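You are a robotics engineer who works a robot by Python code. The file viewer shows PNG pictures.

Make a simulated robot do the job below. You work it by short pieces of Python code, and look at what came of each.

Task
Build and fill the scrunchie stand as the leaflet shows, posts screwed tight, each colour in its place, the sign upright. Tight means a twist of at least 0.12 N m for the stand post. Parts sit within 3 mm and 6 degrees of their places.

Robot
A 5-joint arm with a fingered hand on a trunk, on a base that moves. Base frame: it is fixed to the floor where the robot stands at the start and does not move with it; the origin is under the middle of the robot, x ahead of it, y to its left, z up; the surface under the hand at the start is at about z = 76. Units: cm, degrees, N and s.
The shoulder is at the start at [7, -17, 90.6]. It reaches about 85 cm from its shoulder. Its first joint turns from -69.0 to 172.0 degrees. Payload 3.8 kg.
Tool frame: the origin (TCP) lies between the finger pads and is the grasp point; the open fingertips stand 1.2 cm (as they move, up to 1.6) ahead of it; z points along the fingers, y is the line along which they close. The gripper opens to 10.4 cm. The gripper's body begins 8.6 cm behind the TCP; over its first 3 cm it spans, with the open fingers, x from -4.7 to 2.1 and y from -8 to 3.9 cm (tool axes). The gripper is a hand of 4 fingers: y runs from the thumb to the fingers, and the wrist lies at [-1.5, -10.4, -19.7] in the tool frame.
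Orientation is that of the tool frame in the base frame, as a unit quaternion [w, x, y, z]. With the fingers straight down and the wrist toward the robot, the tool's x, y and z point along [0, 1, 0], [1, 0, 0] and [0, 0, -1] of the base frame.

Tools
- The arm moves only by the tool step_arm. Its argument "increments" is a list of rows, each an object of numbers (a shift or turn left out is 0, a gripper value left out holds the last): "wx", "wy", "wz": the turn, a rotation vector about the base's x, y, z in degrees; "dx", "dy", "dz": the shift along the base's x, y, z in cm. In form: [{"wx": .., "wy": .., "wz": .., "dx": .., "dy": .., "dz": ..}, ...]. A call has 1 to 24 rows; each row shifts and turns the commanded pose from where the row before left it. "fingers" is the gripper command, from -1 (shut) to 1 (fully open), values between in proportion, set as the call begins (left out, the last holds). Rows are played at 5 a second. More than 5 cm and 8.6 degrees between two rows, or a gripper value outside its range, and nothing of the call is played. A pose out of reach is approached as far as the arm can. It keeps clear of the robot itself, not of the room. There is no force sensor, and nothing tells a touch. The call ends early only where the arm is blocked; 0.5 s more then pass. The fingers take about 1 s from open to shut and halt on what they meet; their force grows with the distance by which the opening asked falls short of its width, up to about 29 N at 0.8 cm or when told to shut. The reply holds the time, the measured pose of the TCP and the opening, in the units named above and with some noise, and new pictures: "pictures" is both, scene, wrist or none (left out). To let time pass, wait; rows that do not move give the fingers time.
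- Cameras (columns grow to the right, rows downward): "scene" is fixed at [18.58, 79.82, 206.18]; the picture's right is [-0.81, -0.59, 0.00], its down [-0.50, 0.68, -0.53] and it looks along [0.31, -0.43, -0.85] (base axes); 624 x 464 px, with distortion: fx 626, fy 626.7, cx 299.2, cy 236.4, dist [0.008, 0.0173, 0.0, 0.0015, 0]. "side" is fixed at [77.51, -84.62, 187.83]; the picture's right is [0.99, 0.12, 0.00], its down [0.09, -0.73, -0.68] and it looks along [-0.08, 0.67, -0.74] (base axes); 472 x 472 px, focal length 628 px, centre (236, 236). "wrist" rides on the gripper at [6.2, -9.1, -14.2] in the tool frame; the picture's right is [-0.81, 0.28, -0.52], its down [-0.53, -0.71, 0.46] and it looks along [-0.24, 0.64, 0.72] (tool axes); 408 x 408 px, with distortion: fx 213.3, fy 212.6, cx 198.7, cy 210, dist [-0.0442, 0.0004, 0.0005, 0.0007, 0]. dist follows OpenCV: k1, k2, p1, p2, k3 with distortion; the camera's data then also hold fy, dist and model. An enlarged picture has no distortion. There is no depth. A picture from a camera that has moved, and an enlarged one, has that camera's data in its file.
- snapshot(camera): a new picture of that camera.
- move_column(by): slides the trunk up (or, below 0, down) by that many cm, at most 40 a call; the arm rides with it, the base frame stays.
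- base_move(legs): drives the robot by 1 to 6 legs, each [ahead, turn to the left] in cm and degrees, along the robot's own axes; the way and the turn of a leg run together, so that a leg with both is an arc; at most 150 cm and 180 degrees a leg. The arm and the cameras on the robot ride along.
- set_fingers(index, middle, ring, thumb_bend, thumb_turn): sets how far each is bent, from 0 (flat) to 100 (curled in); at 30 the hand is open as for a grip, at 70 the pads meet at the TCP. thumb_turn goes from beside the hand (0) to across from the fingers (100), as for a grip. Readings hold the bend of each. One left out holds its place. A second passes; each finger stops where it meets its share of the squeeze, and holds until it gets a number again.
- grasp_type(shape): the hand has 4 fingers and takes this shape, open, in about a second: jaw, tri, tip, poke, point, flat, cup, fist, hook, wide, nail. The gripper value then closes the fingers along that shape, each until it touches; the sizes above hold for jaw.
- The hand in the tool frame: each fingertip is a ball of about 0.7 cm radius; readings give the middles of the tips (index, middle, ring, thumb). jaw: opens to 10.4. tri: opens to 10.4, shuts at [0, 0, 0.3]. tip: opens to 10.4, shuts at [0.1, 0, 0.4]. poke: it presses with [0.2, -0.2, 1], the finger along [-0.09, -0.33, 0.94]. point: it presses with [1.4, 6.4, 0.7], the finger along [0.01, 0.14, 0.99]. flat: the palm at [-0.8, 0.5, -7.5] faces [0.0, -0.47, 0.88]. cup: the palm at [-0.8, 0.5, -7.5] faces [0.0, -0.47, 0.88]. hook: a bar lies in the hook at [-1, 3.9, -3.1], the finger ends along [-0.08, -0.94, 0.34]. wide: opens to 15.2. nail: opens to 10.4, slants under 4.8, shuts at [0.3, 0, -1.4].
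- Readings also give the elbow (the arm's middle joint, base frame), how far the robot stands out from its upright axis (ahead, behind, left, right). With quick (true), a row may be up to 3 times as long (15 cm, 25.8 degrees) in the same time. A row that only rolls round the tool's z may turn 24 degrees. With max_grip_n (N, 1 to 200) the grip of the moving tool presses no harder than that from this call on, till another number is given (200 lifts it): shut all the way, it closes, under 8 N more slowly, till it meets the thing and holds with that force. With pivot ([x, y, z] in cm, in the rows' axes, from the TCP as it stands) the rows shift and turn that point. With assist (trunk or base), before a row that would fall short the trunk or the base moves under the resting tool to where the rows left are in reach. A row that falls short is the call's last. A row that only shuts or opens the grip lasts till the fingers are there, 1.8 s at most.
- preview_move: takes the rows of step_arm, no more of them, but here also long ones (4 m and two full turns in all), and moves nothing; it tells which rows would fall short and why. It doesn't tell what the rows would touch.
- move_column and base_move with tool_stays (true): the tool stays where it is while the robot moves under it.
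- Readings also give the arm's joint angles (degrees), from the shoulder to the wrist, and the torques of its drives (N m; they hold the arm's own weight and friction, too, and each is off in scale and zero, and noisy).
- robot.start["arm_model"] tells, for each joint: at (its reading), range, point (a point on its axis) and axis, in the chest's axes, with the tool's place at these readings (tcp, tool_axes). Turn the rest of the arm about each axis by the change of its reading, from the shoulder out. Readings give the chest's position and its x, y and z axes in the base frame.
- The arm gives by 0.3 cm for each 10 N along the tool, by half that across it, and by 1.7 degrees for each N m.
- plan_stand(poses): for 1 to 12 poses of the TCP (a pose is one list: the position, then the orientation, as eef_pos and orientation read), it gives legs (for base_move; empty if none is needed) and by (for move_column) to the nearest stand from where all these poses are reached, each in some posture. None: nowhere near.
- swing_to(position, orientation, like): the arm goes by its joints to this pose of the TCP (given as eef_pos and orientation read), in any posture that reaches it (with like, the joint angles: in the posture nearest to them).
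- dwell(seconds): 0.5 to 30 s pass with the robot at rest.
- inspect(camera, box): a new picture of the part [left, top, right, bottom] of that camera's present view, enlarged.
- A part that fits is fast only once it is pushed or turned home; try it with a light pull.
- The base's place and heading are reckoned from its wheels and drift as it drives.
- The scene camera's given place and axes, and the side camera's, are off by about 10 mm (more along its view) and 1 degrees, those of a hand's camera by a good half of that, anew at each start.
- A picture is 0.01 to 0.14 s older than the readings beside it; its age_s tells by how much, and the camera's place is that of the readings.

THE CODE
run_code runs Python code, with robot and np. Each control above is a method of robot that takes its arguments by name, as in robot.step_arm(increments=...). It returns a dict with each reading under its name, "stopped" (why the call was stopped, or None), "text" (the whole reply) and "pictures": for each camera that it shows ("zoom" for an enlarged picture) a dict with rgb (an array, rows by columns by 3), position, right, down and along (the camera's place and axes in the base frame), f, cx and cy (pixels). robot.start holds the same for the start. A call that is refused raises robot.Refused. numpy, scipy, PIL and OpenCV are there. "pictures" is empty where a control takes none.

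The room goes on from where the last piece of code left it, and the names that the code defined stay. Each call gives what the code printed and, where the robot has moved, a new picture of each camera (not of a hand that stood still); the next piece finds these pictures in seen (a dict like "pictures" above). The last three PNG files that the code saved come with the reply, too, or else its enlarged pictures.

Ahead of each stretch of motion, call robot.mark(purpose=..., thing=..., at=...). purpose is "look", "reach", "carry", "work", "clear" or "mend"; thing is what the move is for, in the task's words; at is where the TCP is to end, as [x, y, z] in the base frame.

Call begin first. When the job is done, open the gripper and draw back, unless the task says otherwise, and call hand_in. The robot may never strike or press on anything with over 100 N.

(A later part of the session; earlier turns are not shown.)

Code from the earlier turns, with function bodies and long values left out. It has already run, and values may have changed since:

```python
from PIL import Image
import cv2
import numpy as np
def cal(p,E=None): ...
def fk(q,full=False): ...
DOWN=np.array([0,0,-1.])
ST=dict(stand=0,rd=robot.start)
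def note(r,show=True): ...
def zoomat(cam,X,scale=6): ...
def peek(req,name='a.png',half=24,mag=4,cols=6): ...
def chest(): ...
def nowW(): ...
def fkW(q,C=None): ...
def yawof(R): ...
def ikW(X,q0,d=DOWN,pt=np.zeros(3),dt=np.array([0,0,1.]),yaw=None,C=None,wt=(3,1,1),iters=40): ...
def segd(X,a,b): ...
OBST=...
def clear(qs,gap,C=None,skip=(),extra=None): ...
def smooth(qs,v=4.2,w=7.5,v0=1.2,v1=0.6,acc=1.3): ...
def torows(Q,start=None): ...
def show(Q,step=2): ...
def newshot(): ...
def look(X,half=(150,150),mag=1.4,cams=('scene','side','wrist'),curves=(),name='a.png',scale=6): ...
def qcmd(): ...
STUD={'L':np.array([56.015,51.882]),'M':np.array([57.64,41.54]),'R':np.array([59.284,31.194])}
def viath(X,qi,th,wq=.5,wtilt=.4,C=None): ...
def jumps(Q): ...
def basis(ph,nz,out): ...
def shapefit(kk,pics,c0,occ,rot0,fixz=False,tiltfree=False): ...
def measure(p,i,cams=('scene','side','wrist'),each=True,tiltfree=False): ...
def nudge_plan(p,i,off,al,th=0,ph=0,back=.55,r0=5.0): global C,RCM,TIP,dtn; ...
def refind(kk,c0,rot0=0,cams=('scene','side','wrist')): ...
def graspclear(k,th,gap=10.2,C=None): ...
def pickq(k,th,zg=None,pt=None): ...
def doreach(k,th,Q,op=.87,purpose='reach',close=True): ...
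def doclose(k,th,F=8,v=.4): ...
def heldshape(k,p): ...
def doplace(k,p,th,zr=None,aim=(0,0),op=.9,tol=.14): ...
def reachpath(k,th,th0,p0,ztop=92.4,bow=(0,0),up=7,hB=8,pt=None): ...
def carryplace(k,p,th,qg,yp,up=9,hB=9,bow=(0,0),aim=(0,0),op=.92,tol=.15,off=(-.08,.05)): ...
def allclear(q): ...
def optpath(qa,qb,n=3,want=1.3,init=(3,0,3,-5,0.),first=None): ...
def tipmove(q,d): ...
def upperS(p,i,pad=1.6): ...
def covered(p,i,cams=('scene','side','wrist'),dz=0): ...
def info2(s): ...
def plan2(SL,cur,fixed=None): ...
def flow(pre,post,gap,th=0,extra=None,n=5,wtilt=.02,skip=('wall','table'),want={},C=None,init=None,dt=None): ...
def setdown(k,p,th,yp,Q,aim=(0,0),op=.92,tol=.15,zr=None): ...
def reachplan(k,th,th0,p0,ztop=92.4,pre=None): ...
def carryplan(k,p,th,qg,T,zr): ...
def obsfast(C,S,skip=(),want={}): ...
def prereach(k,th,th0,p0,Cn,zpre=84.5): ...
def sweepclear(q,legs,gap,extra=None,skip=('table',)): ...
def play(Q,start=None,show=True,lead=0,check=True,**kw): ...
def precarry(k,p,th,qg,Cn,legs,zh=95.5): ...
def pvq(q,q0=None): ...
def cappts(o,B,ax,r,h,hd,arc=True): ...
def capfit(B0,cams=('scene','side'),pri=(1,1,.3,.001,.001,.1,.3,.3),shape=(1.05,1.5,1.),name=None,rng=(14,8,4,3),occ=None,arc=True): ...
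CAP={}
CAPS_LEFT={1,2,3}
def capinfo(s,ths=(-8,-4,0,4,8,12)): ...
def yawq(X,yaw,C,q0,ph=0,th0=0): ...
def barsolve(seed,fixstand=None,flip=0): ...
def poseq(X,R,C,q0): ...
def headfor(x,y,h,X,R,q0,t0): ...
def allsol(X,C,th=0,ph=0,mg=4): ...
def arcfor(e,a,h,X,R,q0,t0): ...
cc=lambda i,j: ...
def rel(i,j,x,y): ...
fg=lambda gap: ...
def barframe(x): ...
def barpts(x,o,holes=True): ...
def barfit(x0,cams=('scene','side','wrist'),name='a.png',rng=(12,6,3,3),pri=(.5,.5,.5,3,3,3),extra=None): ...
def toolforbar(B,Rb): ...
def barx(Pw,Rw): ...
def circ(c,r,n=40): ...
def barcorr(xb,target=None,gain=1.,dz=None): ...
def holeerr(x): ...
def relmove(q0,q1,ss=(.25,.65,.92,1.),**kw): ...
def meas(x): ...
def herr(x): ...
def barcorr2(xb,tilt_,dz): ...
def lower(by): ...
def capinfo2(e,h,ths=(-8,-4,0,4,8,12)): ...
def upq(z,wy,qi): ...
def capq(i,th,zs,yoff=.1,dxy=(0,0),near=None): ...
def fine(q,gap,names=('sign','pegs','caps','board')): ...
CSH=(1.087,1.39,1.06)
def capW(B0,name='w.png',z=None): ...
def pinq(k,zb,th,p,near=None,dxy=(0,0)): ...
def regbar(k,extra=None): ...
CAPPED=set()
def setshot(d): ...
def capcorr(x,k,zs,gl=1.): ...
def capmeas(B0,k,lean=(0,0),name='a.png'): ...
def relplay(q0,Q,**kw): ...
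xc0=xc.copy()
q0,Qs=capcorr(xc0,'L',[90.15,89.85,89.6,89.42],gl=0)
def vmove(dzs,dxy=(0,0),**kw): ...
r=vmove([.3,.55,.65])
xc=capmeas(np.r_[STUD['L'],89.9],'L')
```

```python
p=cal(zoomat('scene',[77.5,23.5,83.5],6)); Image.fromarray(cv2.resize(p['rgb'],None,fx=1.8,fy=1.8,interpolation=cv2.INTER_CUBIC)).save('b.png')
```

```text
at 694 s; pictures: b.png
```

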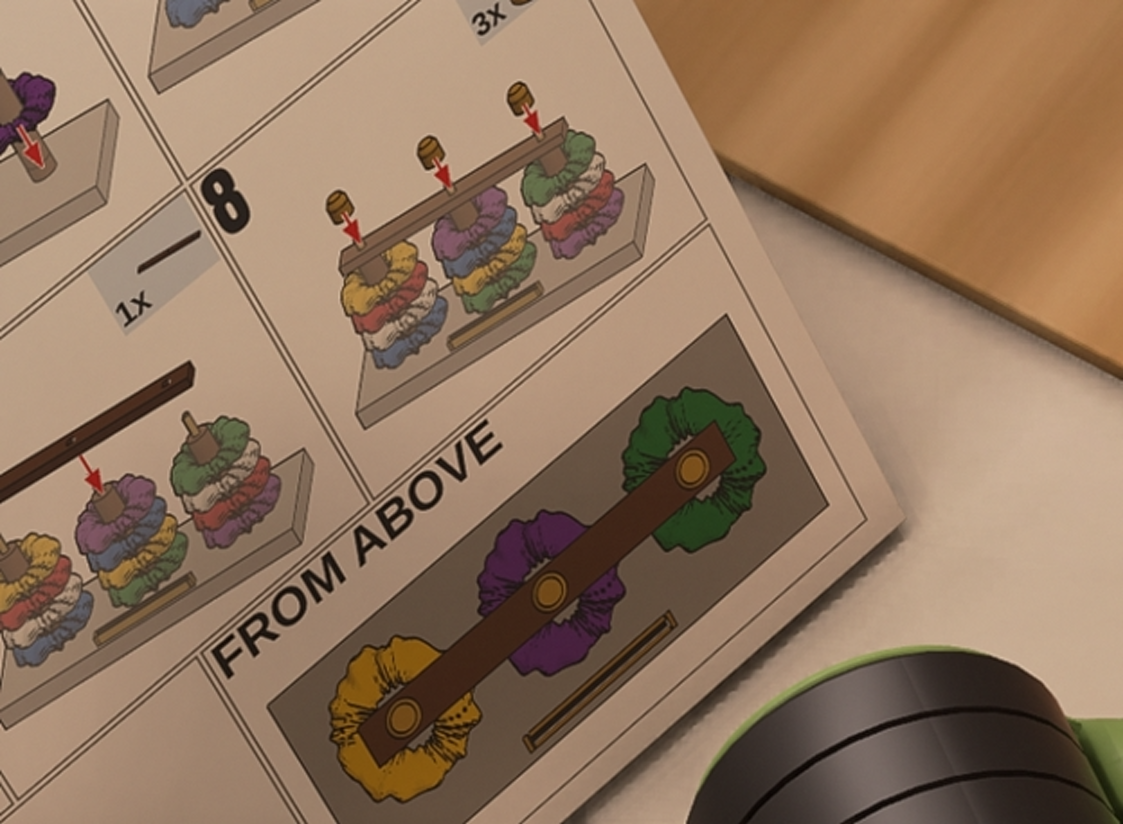

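```python
robot.mark(purpose='work',thing='brass cap',at=[57.2,50.0,92.7])
r=vmove([.4,.95,1.3,1.4],dxy=(.03,.04),max_grip_n=20); print(r['fingertips'])
xc=capmeas(np.r_[STUD['L'],91.35],'L')
```

```text
t 695.4 gap 1.42 q [ 48.6 -12.   73.8 -84.7 -14.5] tq [17.01 -2.62  6.28  0.6   0.04] err [-0.03 -0.03  0.03] [-0.11  0.26 -0.24] world [56.15 50.82 92.78] yaw 70.0
[[0.86, 1.47, 0.36], [-0.78, 1.31, 0.47], [-2.53, -0.49, -6.66], [-0.02, -1.49, 0.31]]
hand offset by bar [ 0.02 -0.    0.  ] yaw 0.03 0.02 [16, 15]
cap [56.135 50.826 91.467] lean [0.9 1.5] r,h,dome [1.09 1.39 1.06] 0.24 [11, 21, 22]
   off pin [-0.08  0.03] above seat 1.71
at 695 s; pictures: scene, wrist, side, a.png
```

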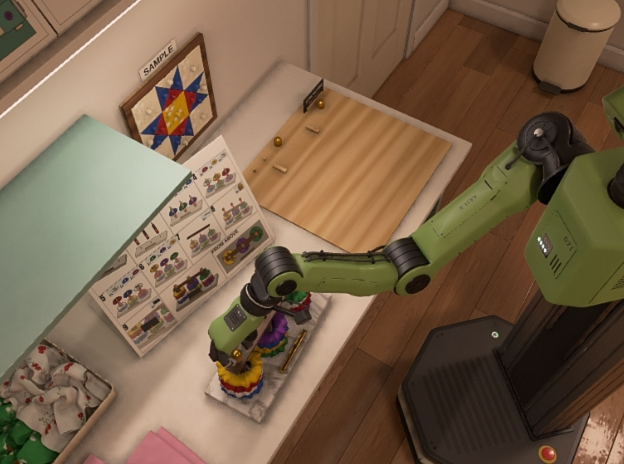

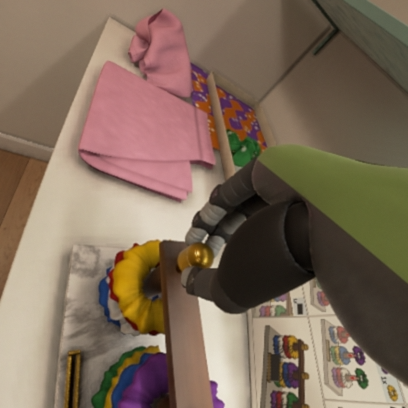

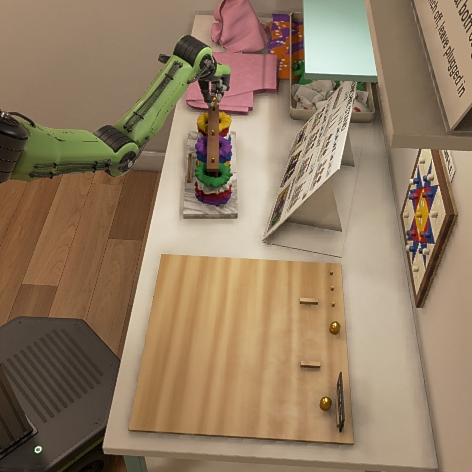

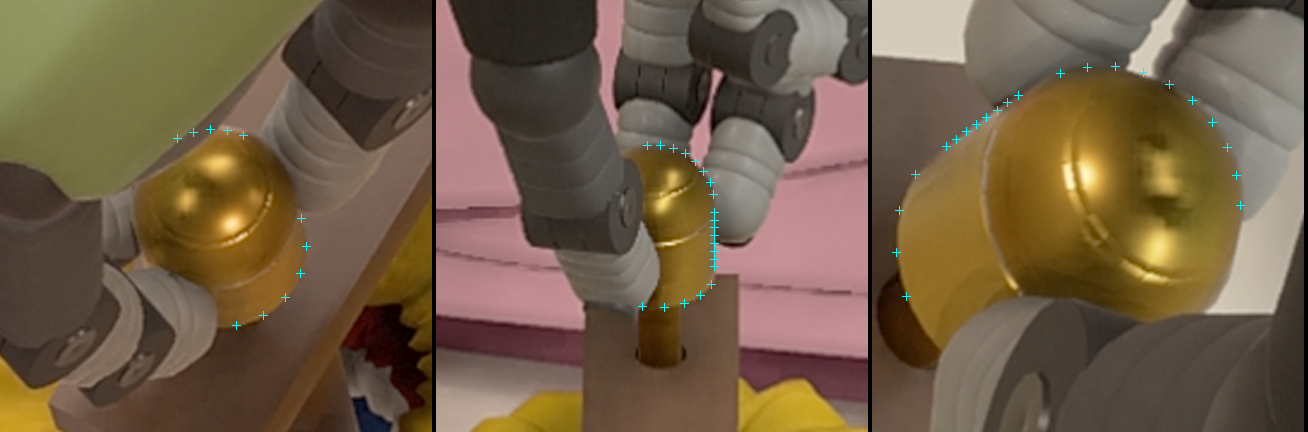

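```python
robot.mark(purpose='work',thing='brass cap',at=[57.2,50.0,90.5])
xc0=xc.copy(); xc0[0]+=.03
q0,Qs=capcorr(xc0,'L',[91.25,90.9,90.5],gl=.6)
r=relplay(q0,Qs); xc=capmeas(np.r_[STUD['L'],90.5],'L',name=None)
assert xc[2]<90.7
xc0=xc.copy(); xc0[:2]=STUD['L']
q0,Qs=capcorr(xc0,'L',[90.1,89.7,89.35,89.05,88.85],gl=0)
r=relplay(q0,Qs); print(r['fingertips'])
xc=capmeas(np.r_[STUD['L'],89.76],'L')
```

```text
dq [-1.01 -0.    1.13  0.9  -0.25] q [ 47.1 -12.   74.6 -82.8 -15.1] dyaw -0.1
t 696.4 gap 1.44 q [ 46.9 -12.   74.4 -82.6 -15. ] tq [16.98 -3.43  5.27  0.69  0.06] err [ 0.1   0.01 -0.01] [-0.07  0.18 -0.11] world [56.32 50.82 91.77] yaw 70.0
hand offset by bar [-0.04 -0.04  0.  ] yaw 0.01 0.02 [16, 13]
cap [56.274 50.816 90.472] lean [-1.  -0.5] r,h,dome [1.09 1.39 1.06] 0.26 [15, 19, 23]
   off pin [0.05 0.02] above seat 0.72
dq [-0.31  0.02 -0.19  0.5  -0.05] q [ 45.8 -11.9  73.7 -80.6 -15.3] dyaw -0.1
t 697.9 gap 1.5 q [ 46.  -11.9  73.9 -81.  -15.2] tq [11.09 -2.2   1.46 -0.24  0.  ] err [-0.03 -0.11  0.72] [ 0.24  0.   -0.02] world [56.19 50.69 90.88] yaw 70.0
[[0.84, 1.52, 0.36], [-0.87, 1.32, 0.33], [-2.53, -0.49, -6.66], [-0.06, -1.43, 0.19]]
hand offset by bar [0.06 0.03 0.01] yaw -0.03 0.15 [15, 11]
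cap [56.212 50.757 89.762] lean [0.2 0.8] r,h,dome [1.09 1.39 1.06] 0.17 [13, 20, 23]
   off pin [-0.01 -0.04] above seat 0.01
at 698 s; pictures: scene, wrist, side, a.png
```

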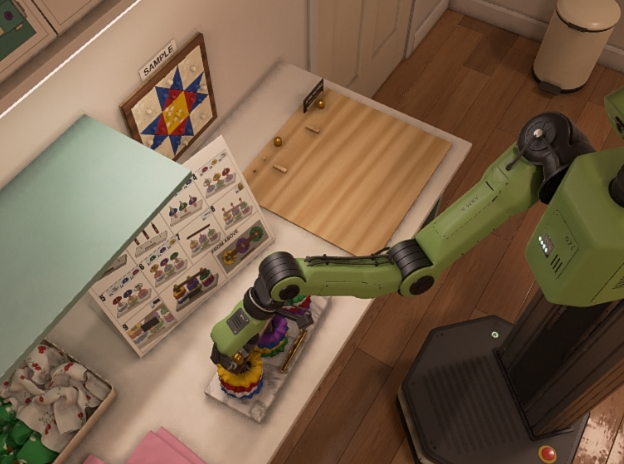

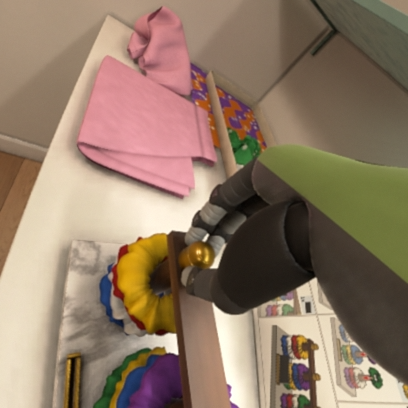

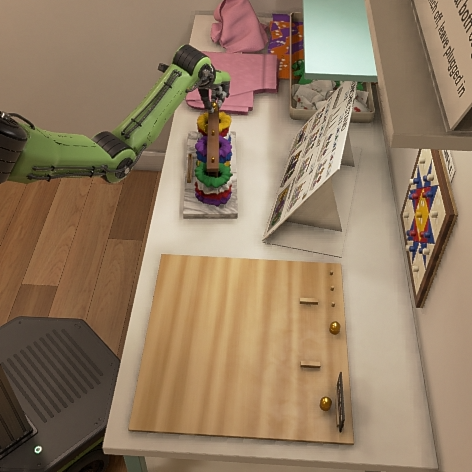

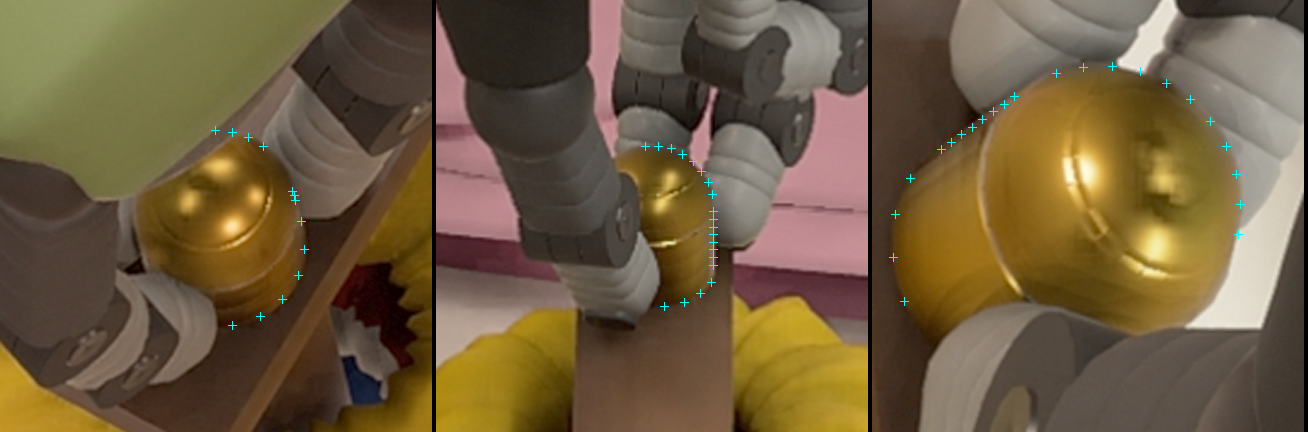

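```python
robot.mark(purpose='work',thing='brass cap',at=[57.2,50.0,90.8])
r=vmove([-.3,-.6,-.75]); print(r['fingertips'])
xc=capmeas(np.r_[STUD['L'],89.76],'L',name='b.png')
robot.mark(purpose='work',thing='brass cap',at=[57.2,50.0,91.2])
r=vmove([.6,1.2,1.6,1.8]); print(r['fingertips'])
xc=capmeas(np.r_[STUD['L'],89.8],'L')
```

```text
t 698.9 gap 1.58 q [ 45.9 -11.9  73.7 -80.5 -15.2] tq [ 6.3  -1.29 -1.83 -0.9  -0.09] err [-0.04 -0.15  1.44] [ 0.34 -0.13  0.03] world [56.18 50.65 90.85] yaw 70.0
[[0.84, 1.52, 0.36], [-0.87, 1.32, 0.33], [-2.53, -0.49, -6.66], [-0.06, -1.43, 0.19]]
hand offset by bar [0.06 0.01 0.01] yaw -0.04 0.12 [15, 11]
cap [56.227 50.718 89.773] lean [-1.2  1.3] r,h,dome [1.09 1.39 1.06] 0.22 [17, 21, 23]
   off pin [ 0.01 -0.08] above seat 0.02
t 700.1 gap 1.56 q [ 46.4 -12.   74.2 -81.9 -15.1] tq [18.12 -4.04  6.01  0.69  0.05] err [ 0.03  0.   -0.03] [-0.07  0.18 -0.22] world [56.25 50.81 91.18] yaw 69.9
[[0.84, 1.52, 0.36], [-0.87, 1.32, 0.33], [-2.53, -0.49, -6.66], [-0.06, -1.43, 0.19]]
hand offset by bar [-0.   -0.03  0.  ] yaw 0.14 0.15 [15, 12]
cap [56.223 50.813 90.021] lean [-1.7  1.6] r,h,dome [1.09 1.39 1.06] 0.22 [14, 20, 23]
   off pin [0.   0.02] above seat 0.27
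at 700 s; pictures: scene, wrist, side, b.png, a.png
```

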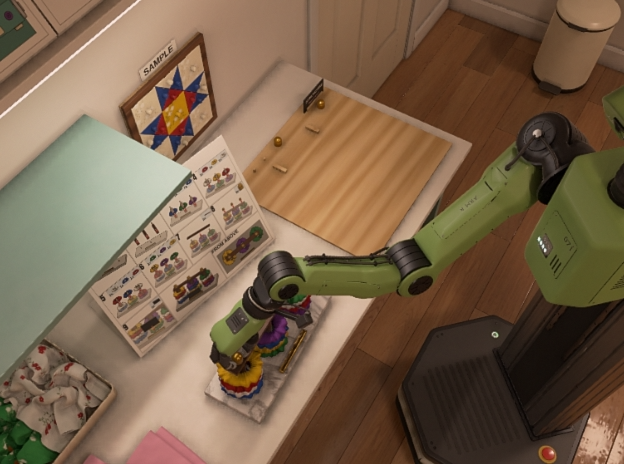

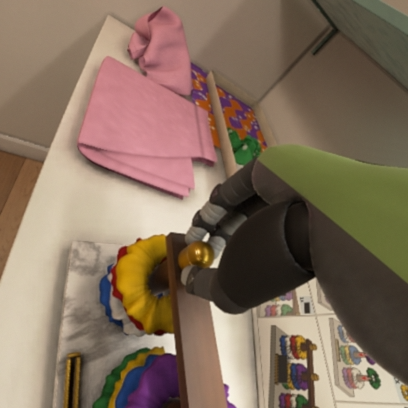

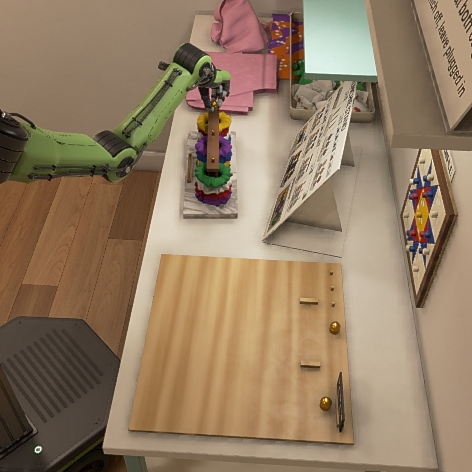

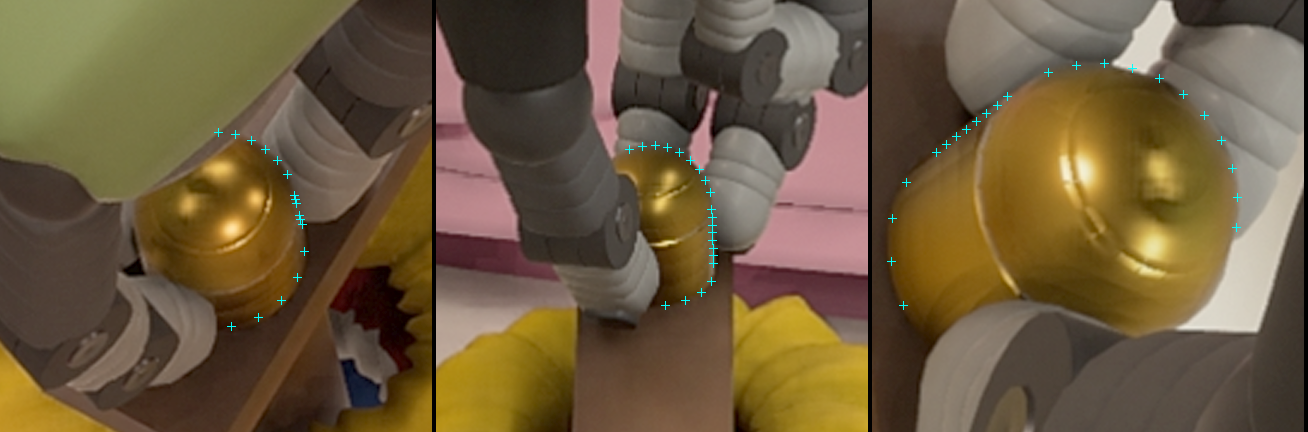

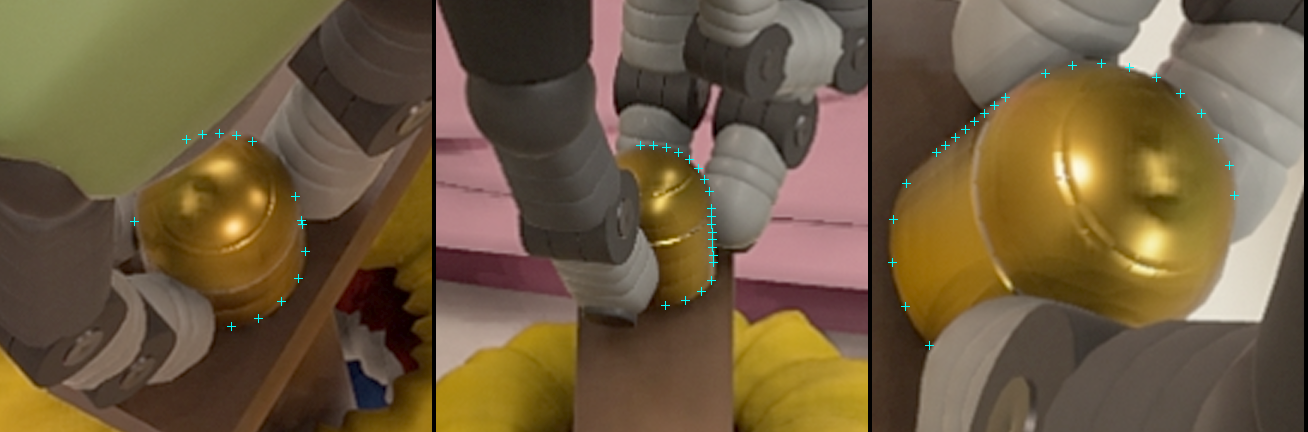

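```python
robot.mark(purpose='work',thing='brass cap',at=[57.2,50.0,92.9])
r=vmove([-.28]); xc=capmeas(np.r_[STUD['L'],89.78],'L',name=None)
r=vmove([0,0,.7,1.6,2.3,2.5],fingers=fg(2.5)); print(r['fingertips'])
xc=capmeas(np.r_[STUD['L'],89.76],'L')
P,R=nowW(); print('cap top in tool',(R.T@(np.r_[STUD['L'],92.2]-P)).round(2))
```

```text
t 700.8 gap 1.5 q [ 46.2 -12.   74.1 -81.6 -15.1] tq [16.94 -2.7   5.59  0.76  0.11] err [ 0.04 -0.03 -0.05] [-0.07  0.18 -0.2 ] world [56.26 50.78 90.88] yaw 69.9
hand offset by bar [0.03 0.04 0.01] yaw 0.16 0.17 [15, 11]
cap [56.241 50.844 89.806] lean [-2.3  0.9] r,h,dome [1.09 1.39 1.06] 0.26 [13, 20, 22]
   off pin [0.02 0.05] above seat 0.05
t 703.0 gap 2.35 q [ 48.2 -12.1  75.5 -84.9 -14.7] tq [17.51 -2.37  5.24  0.49  0.11] err [-0.03 -0.08 -0.08] [-0.07  0.18 -0.3 ] world [56.19 50.72 93.35] yaw 69.9
[[0.94, 1.96, 0.38], [-0.91, 2.0, 0.34], [-2.55, -0.67, -5.7], [-0.05, -2.12, 0.26]]
hand offset by bar [0.08 0.01 0.01] yaw 0.14 0.25 [16, 17]
cap [56.204 50.84  89.761] lean [0.1 0.8] r,h,dome [1.09 1.39 1.06] 0.23 [28, 28, 25]
   off pin [-0.02  0.04] above seat 0.01
cap top in tool [0.03 0.01 1.15]
at 703 s; pictures: scene, wrist, side, a.png
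```

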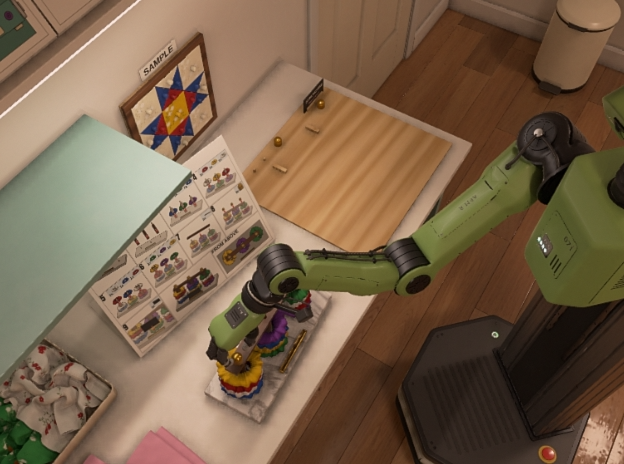

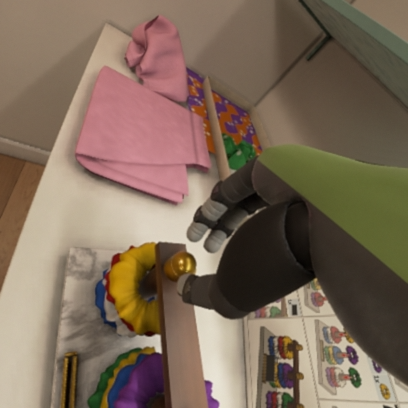

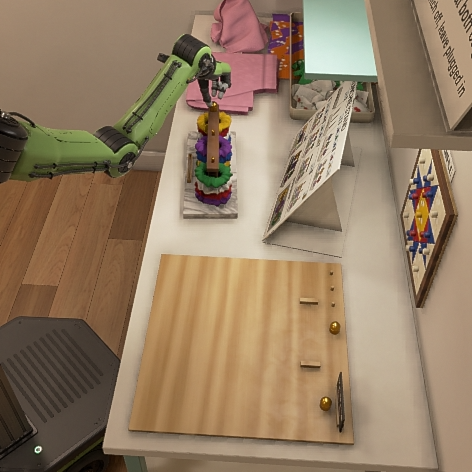

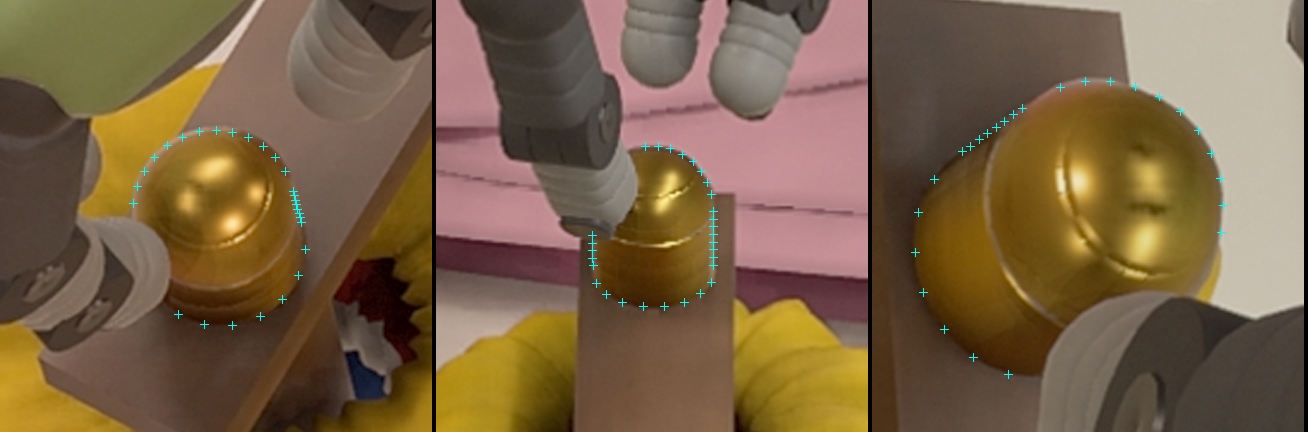

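```python
robot.mark(purpose='work',thing='brass cap',at=[57.2,50.0,92.8])
r=vmove([0,0,-.3,-.7,-1.2,-1.7,-2.1,-2.3],fingers=-1,max_grip_n=25); print(r['fingertips'])
xc=capmeas(np.r_[STUD['L'],89.76],'L')
```

```text
t 705.6 gap 0.0 q [ 47.2 -12.   75.4 -82.4 -14.9] tq [ 2.43 -1.43 -3.62 -1.53 -0.07] err [-0.04 -0.22  1.82] [ 1.29 -0.66 -0.2 ] world [56.18 50.58 92.95] yaw 69.9
[[0.68, 0.69, 0.38], [-1.01, -0.02, 0.14], [-2.61, -0.46, -6.53], [-0.03, 0.31, 0.0]]
hand offset by bar [0.09 0.09 0.01] yaw 0.02 0.14 [17, 16]
cap [56.219 50.85  89.729] lean [-0.   1.8] r,h,dome [1.09 1.39 1.06] 0.2 [16, 26, 18]
   off pin [0.   0.05] above seat -0.03
at 706 s; pictures: scene, wrist, side, a.png
```

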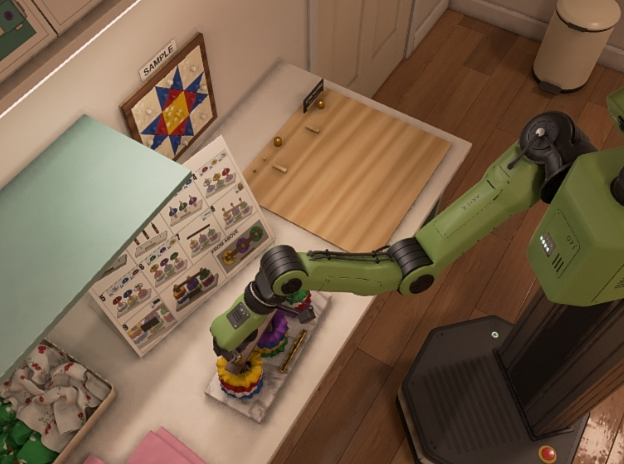

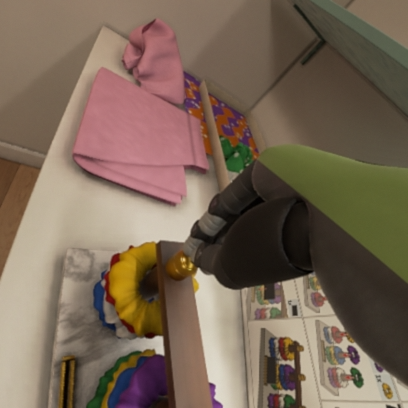

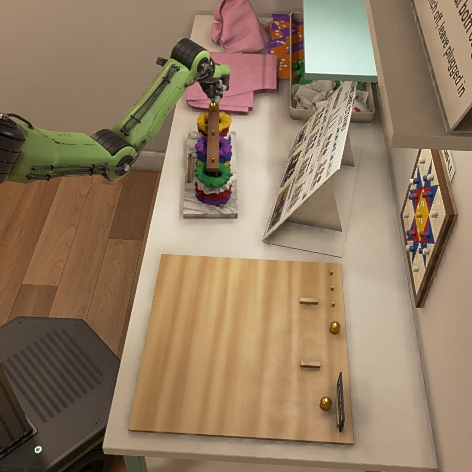

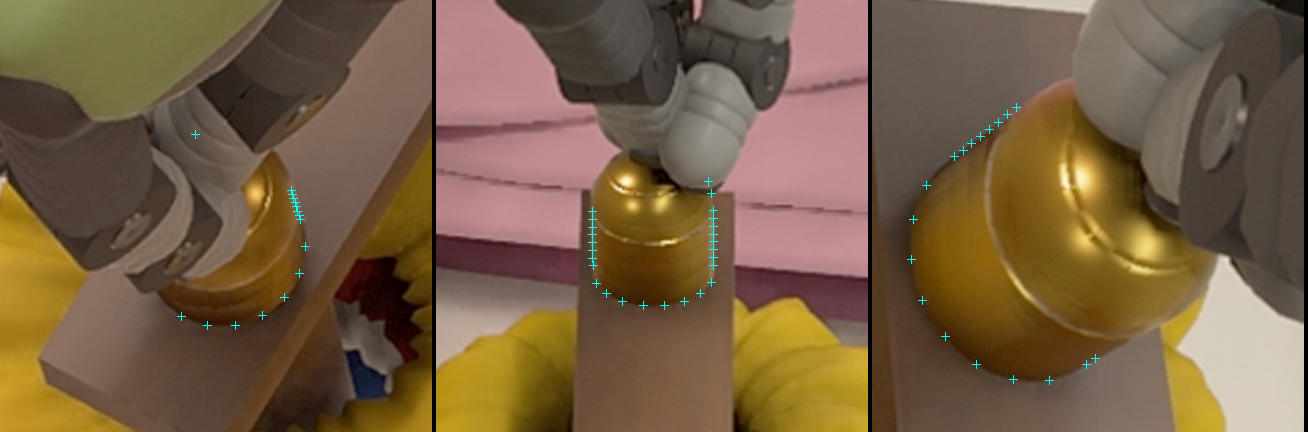

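```python
robot.mark(purpose='work',thing='brass cap',at=[57.2,50.0,91.4])
r=vmove([.9,1.7,2.1])
r=vmove([0,0,-.7,-1.5,-2.0],fingers=fg(3.0),max_grip_n=10); print(r['fingertips'])
xc=capmeas(np.r_[STUD['L'],89.76],'L',name=None)
r=note(robot.step_arm(increments=[{}],fingers=fg(1.25),max_grip_n=10)); newshot(); print(r['fingertips'])
xc=capmeas(np.r_[STUD['L'],89.76],'L',name=None)
r=vmove([.12,.22]); xc=capmeas(np.r_[STUD['L'],89.85],'L')
```

```text
t 706.7 gap 0.0 q [ 48.1 -12.1  75.3 -84.6 -14.7] tq [17.35 -2.83  5.07  0.58  0.09] err [ 0.04 -0.09 -0.05] [-0.08  0.17 -0.16] world [56.26 50.72 93.18] yaw 70.0
t 709.5 gap 2.76 q [ 46.4 -11.9  74.2 -81.9 -15.1] tq [16.36 -3.07  5.55  0.68  0.02] err [ 0.05 -0.04 -0.12] [ 0.04  0.16 -0.2 ] world [56.27 50.77 91.11] yaw 69.9
[[0.86, 2.26, 0.41], [-0.92, 2.14, 0.41], [-2.48, -0.74, -5.58], [-0.01, -2.33, 0.34]]
hand offset by bar [0.04 0.05 0.01] yaw 0.24 0.15 [14, 11]
cap [56.234 50.842 89.771] lean [-1.6 -0.4] r,h,dome [1.09 1.39 1.06] 0.36 [34, 22, 25]
   off pin [0.02 0.05] above seat 0.02
t 710.6 stopped None P [57.4, 50.04, 91.12] gap 1.83 q [46.4, -11.9, 74.2, -81.9, -15.1] tq [16.95, -3.17, 5.52, 0.59, 0.09]
    ["joints allow a turn about the tool's z of: [0.0, 0.0]"]
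[[0.84, 1.51, 0.41], [-0.9, 1.5, 0.26], [-2.54, -0.69, -5.98], [0.03, -1.48, 0.18]]
hand offset by bar [0.05 0.03 0.01] yaw 0.21 0.25 [15, 12]
cap [56.206 50.758 89.848] lean [0.3 1. ] r,h,dome [1.09 1.39 1.06] 0.27 [26, 20, 24]
   off pin [-0.01 -0.04] above seat 0.09
t 711.5 gap 1.63 q [ 46.5 -12.   74.6 -82.3 -15. ] tq [16.93 -3.06  5.87  0.51  0.03] err [-0.1  -0.07 -0.13] [-0.06  0.29 -0.1 ] world [56.12 50.73 91.32] yaw 70.0
hand offset by bar [0.13 0.02 0.16] yaw 0.04 0.14 [15, 12]
cap [56.201 50.727 90.086] lean [0.2 1.7] r,h,dome [1.09 1.39 1.06] 0.41 [16, 22, 22]
   off pin [-0.02 -0.07] above seat 0.33
at 712 s; pictures: scene, wrist, side, a.png
```

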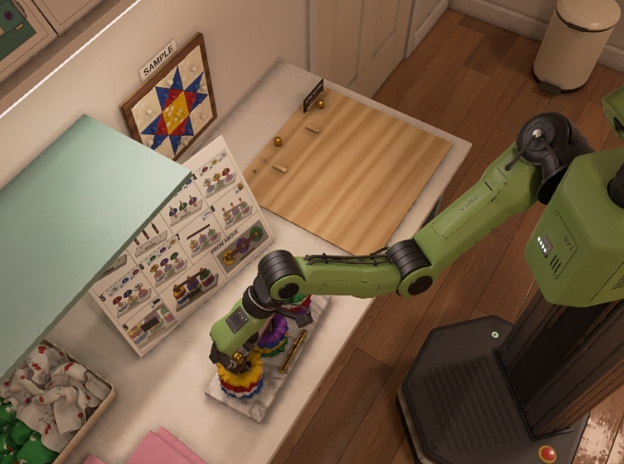

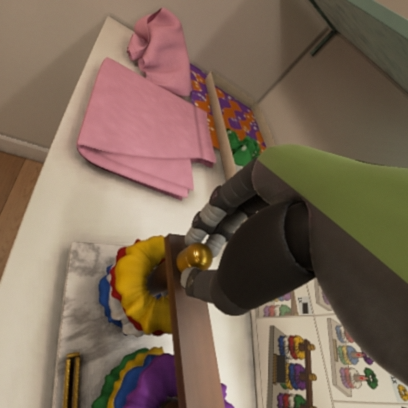

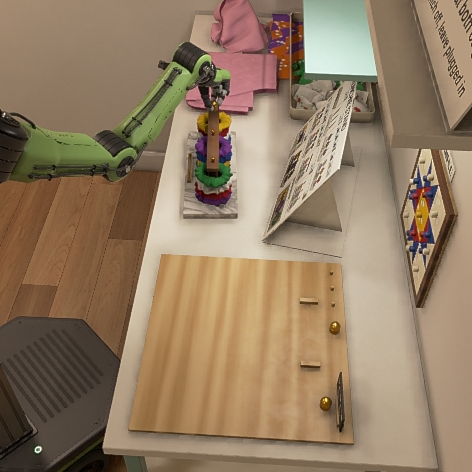

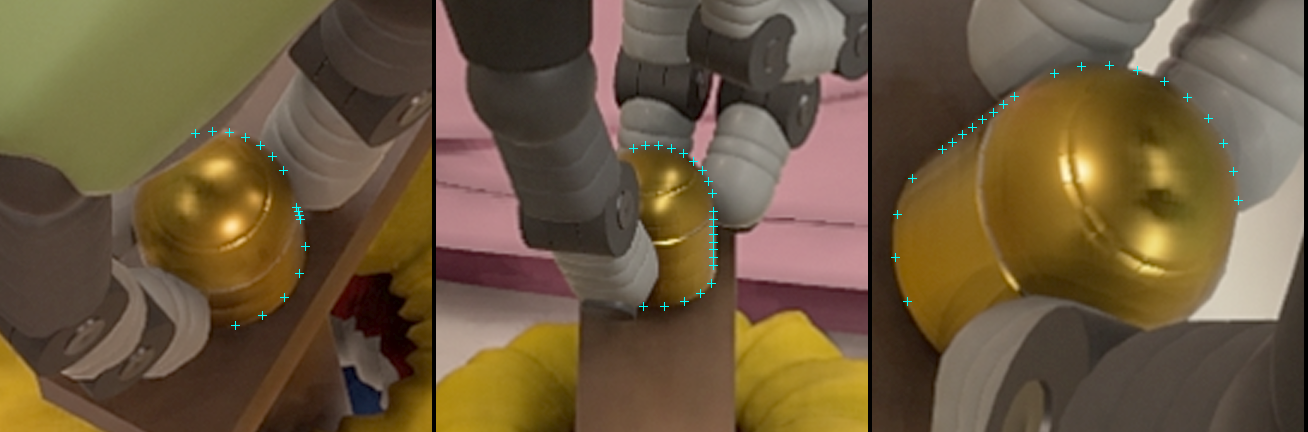

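```python
robot.mark(purpose='carry',thing='brass cap',at=[57.3,50.0,90.9])
r=vmove([-.25,-.4],dxy=(.02,.05)); xc=capmeas(np.r_[STUD['L'],89.77],'L',name=None)
CAPS_LEFT.discard(1); CAPPED.add('L')
OBST['capson']=lambda X:np.min([np.full(len(X),99.)]+[segd(X,[*STUD[k],90.2],[*STUD[k],91.15])-1.12 for k in CAPPED],0)
def upcol(dzs):
    q0=qcmd(); Pc,Rc_=fkW(q0); dt=Rc_.T@DOWN; out=[q0]
    for dz in dzs: out.append(ikW(Pc+[0,0,dz],out[-1],DOWN,dt=dt,wt=(5,1,1),iters=60)[0])
    return out
ST['cap']=2; TH=0
col=capq(2,TH,(83,81.5,80.3,79.2,78.3)); print([(q.round(0).astype(int).tolist(),round(yawof(fkW(q)[1]),1)) for q in col]); print(fine(col[-1],3.0))
pre=upcol((1.3,3.0))
ini=np.array([viath(X,pre[-1]+(col[0]-pre[-1])*s,TH,wq=.3,wtilt=.3) for X,s in(([57.5,49,96],.03),([64,38,97],.22),([75,19,95],.53),([86,1,90],.86),([89.8,-5,85.5],.98))])
ws=flow(pre,col[:3],3.0,th=TH,init=ini,want={'leaflet':3.5,'leafsup':3,'bar':3.,'stacks':3.,'pegs':2,'board':2,'capson':2})
Q=smooth(ws,v=4.6,w=8.,v0=.8,v1=.6); show(Q,1); print(jumps(Q),clear(Q,3.0)); print(robot.preview_move(increments=torows(Q,ST['cmd'])[:24])['text'][:30])
```

```text
t 712.7 gap 1.63 q [ 46.3 -12.   74.2 -81.6 -15.1] tq [15.79 -3.07  4.73  0.43  0.01] err [-0.02 -0.1  -0.06] [-0.06  0.29 -0.07] world [56.22 50.76 90.99] yaw 70.0
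hand offset by bar [0.04 0.01 0.09] yaw 0.03 0.13 [15, 11]
cap [56.21  50.72  89.767] lean [-1.1  2.1] r,h,dome [1.09 1.39 1.06] 0.23 [15, 20, 23]
   off pin [-0.01 -0.08] above seat 0.01
[([36, 45, 54, -87, 72], np.float64(-49.2)), ([35, 45, 52, -84, 72], np.float64(-48.2)), ([35, 44, 51, -82, 72], np.float64(-47.2)), ([34, 44, 50, -80, 72], np.float64(-46.1)), ([34, 43, 49, -78, 71], np.float64(-45.1))]
{'sign': 7.98, 'pegs': 3.72, 'caps': 12.49, 'board': 0.33}
22 [[56.2, 50.9, 92.5, 3.5], [56.8, 50.2, 94.6, 3.3], [59.4, 47.3, 94.9, 2.6], [62.2, 43.8, 94.8, 2.6], [64.6, 40.0, 94.5, 3.3], [66.8, 36.0, 94.2, 4.3], [68.7, 32.0, 93.9, 5.4], [70.4, 27.8, 93.7, 6.4], [72.0, 23.7, 93.7, 7.3], [73.6, 19.8, 93.4, 8.2], [75.1, 16.2, 93.0, 9.0], [76.5, 13.0, 93.1, 8.9], [78.2, 10.5, 93.4, 7.7], [80.1, 7.9, 92.5, 7.1], [81.9, 5.6, 91.4, 5.9], [84.1, 3.4, 90.0, 4.3], [86.3, 0.8, 88.4, 2.7], [88.3, -2.0, 86.6, 1.2], [89.6, -4.4, 84.9, 0.3], [90.2, -5.7, 83.0, 0.0], [90.2, -5.6, 81.3, 0.0], [90.2, -5.6, 80.3, 0.0]]
(array([2.2, 4.9, 8.7, 4.8, 6.6]), np.float64(4.9)) {'L': (1.5, 0, 10), 'stacks': (4.2, 0, 10), 'bar': (1.6, 0, 10), 'capson': (0.6, 0, 10), 'M': (4.0, 3, 10), 'leafsup': (3.8, 9, 0), 'leaflet': (3.0, 11, 2), 'table': (3.0, 21, 4), 'board': (2.3, 21, 4), 'pegs': (4.3, 21, 10)}
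every row is in reach
fingerti
at 713 s; pictures: scene, wrist, side, 1664_zoom.png, 1665_zoom.png, 1666_zoom.png
```

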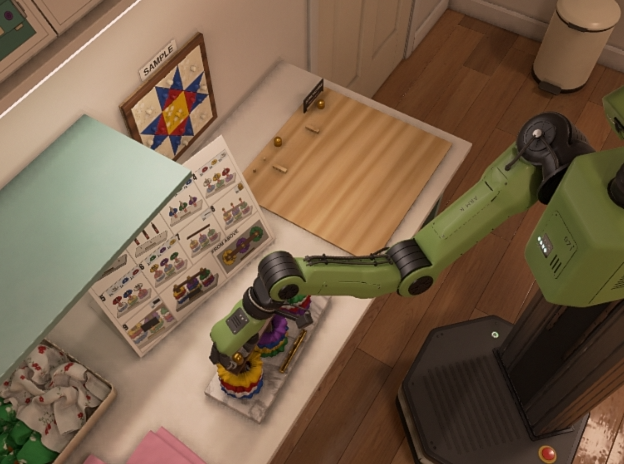

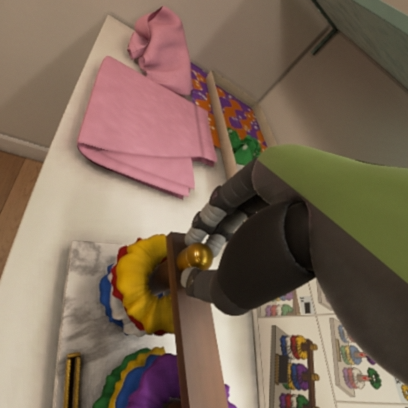

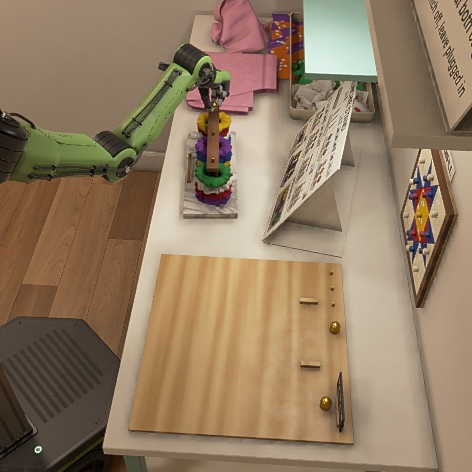

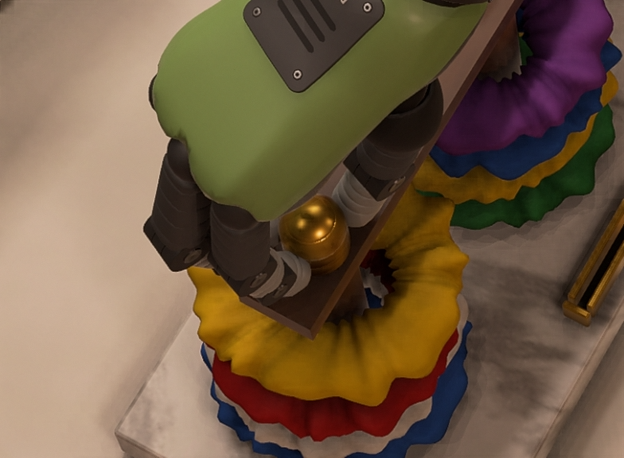

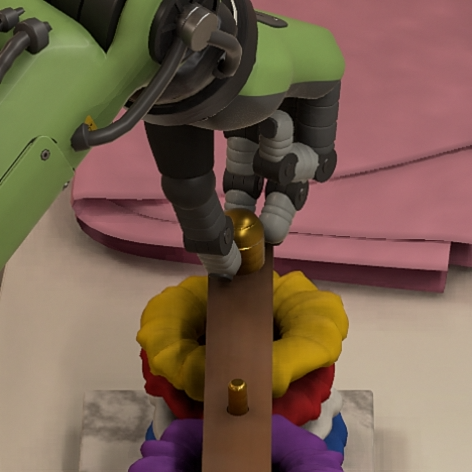

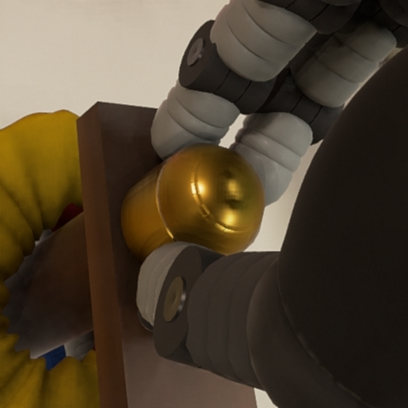

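```python
def gocap(i,TH,vias,gap=3.1,want={}):
    ST['cap']=i; col=capq(i,TH,(83,81.5,80.3)); pre=upcol((1.5,3.7))
    ini=np.array([viath(X,pre[-1]+(col[0]-pre[-1])*s,TH,wq=.3,wtilt=.3) for X,s in vias])
    ws=flow(pre,col,gap,th=TH,init=ini,want={'leaflet':3.5,'leafsup':3,'bar':3.,'stacks':3.,'pegs':2,'board':2,'capson':2.2}|want)
    Q=smooth(ws,v=4.6,w=8.,v0=.8,v1=.6); show(Q,1); print(jumps(Q),clear(Q,gap)); return Q
Q=gocap(2,0,(([57.5,49,96.5],.03),([64,38,97],.22),([75,19,95],.53),([86,1,90],.86),([89.8,-5,85.5],.98)))
robot.mark(purpose='clear',thing='brass cap',at=[57.3,50.0,94.7])
r=note(robot.step_arm(increments=[{}],fingers=fg(3.2)),False); print(r['finger_gap'],r['fingertips']); assert r['finger_gap']>2.7
robot.mark(purpose='reach',thing='brass cap',at=[90.3,-7.0,78.3])
r=play(Q,start=ST['cmd']); newshot(); print(r['fingertips'])
xl=capfit(np.r_[STUD['L'],89.76],pri=(.3,.3,.15,.06,.06,.001,.001,.001),shape=CSH,rng=(8,4,3))
x=capW(CAP[2][:3]); P,R=nowW(); print('hand offset',(CAP[2][:2]-x[:2]).round(2),'actual minus wanted',(P[:2]+CAP[2][:2]-x[:2]-fkW(Q[-1])[0][:2]).round(2))
print(peek(dict(scene=['Hs1','Hs2','Hs3','Hs4'],side=['Hs1','Hs2','Hs3','Hs4']),half=32,mag=3,cols=8))
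look(np.r_[CAP[2][:2],79],half=(200,200),mag=1.1,name='b.png')
```

```text
22 [[56.2, 50.9, 92.5, 3.5], [56.4, 50.6, 95.0, 3.3], [59.0, 47.7, 95.2, 2.4], [61.7, 44.1, 94.8, 2.4], [64.2, 40.3, 94.4, 3.4], [66.4, 36.3, 94.1, 4.5], [68.4, 32.3, 93.9, 5.5], [70.2, 28.1, 93.7, 6.5], [71.8, 23.9, 93.7, 7.3], [73.4, 20.1, 93.4, 8.2], [75.0, 16.4, 93.0, 9.0], [76.4, 13.1, 93.1, 9.0], [78.1, 10.6, 93.4, 7.8], [80.0, 8.0, 92.5, 7.1], [81.9, 5.7, 91.4, 6.0], [84.0, 3.5, 90.1, 4.4], [86.3, 0.9, 88.4, 2.7], [88.3, -1.9, 86.7, 1.2], [89.6, -4.3, 84.9, 0.3], [90.2, -5.6, 83.0, 0.0], [90.2, -5.6, 81.3, 0.0], [90.2, -5.6, 80.3, 0.0]]
(array([2.2, 5. , 8.7, 4.8, 6.6]), np.float64(4.9)) {'L': (1.5, 0, 10), 'stacks': (4.2, 0, 10), 'bar': (1.6, 0, 10), 'capson': (0.6, 0, 10), 'M': (3.8, 3, 10), 'leafsup': (3.8, 9, 0), 'leaflet': (3.0, 11, 2), 'table': (3.0, 21, 4), 'board': (2.3, 21, 4), 'pegs': (4.2, 21, 10)}
3.08 [[0.86, 2.33, 0.4], [-0.95, 2.29, 0.26], [-2.54, -0.77, -5.62], [-0.05, -2.44, 0.29]]
t 719.7 gap 3.01 q [ 34.7  44.1  50.3 -81.3  72. ] tq [12.18 11.46  4.45  0.28  0.02] err [ 0.02 -0.09 -0.09] [ 0.07  0.15 -0.18] world [90.23 -5.74 80.21] yaw -47.3
[[0.86, 2.33, 0.4], [-0.95, 2.29, 0.26], [-2.53, -0.73, -5.55], [-0.05, -2.44, 0.29]]
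cap [56.196 50.772 89.77 ] lean [-1.  -0.2] r,h,dome [1.09 1.39 1.06] 0.39 [38, 35]
cap [90.205 -5.599 76.952] lean [-0.  0.] r,h,dome [1.09 1.39 1.06] 0.15 [26]
hand offset [ 0.07 -0.12] actual minus wanted [ 0.09 -0.22]
['sc:Hs1', 'sc:Hs2', 'sc:Hs3', 'sc:Hs4', 'si:Hs1', 'si:Hs2', 'si:Hs3', 'si:Hs4']
at 720 s; pictures: scene, wrist, side, w.png, a.png, b.png
```

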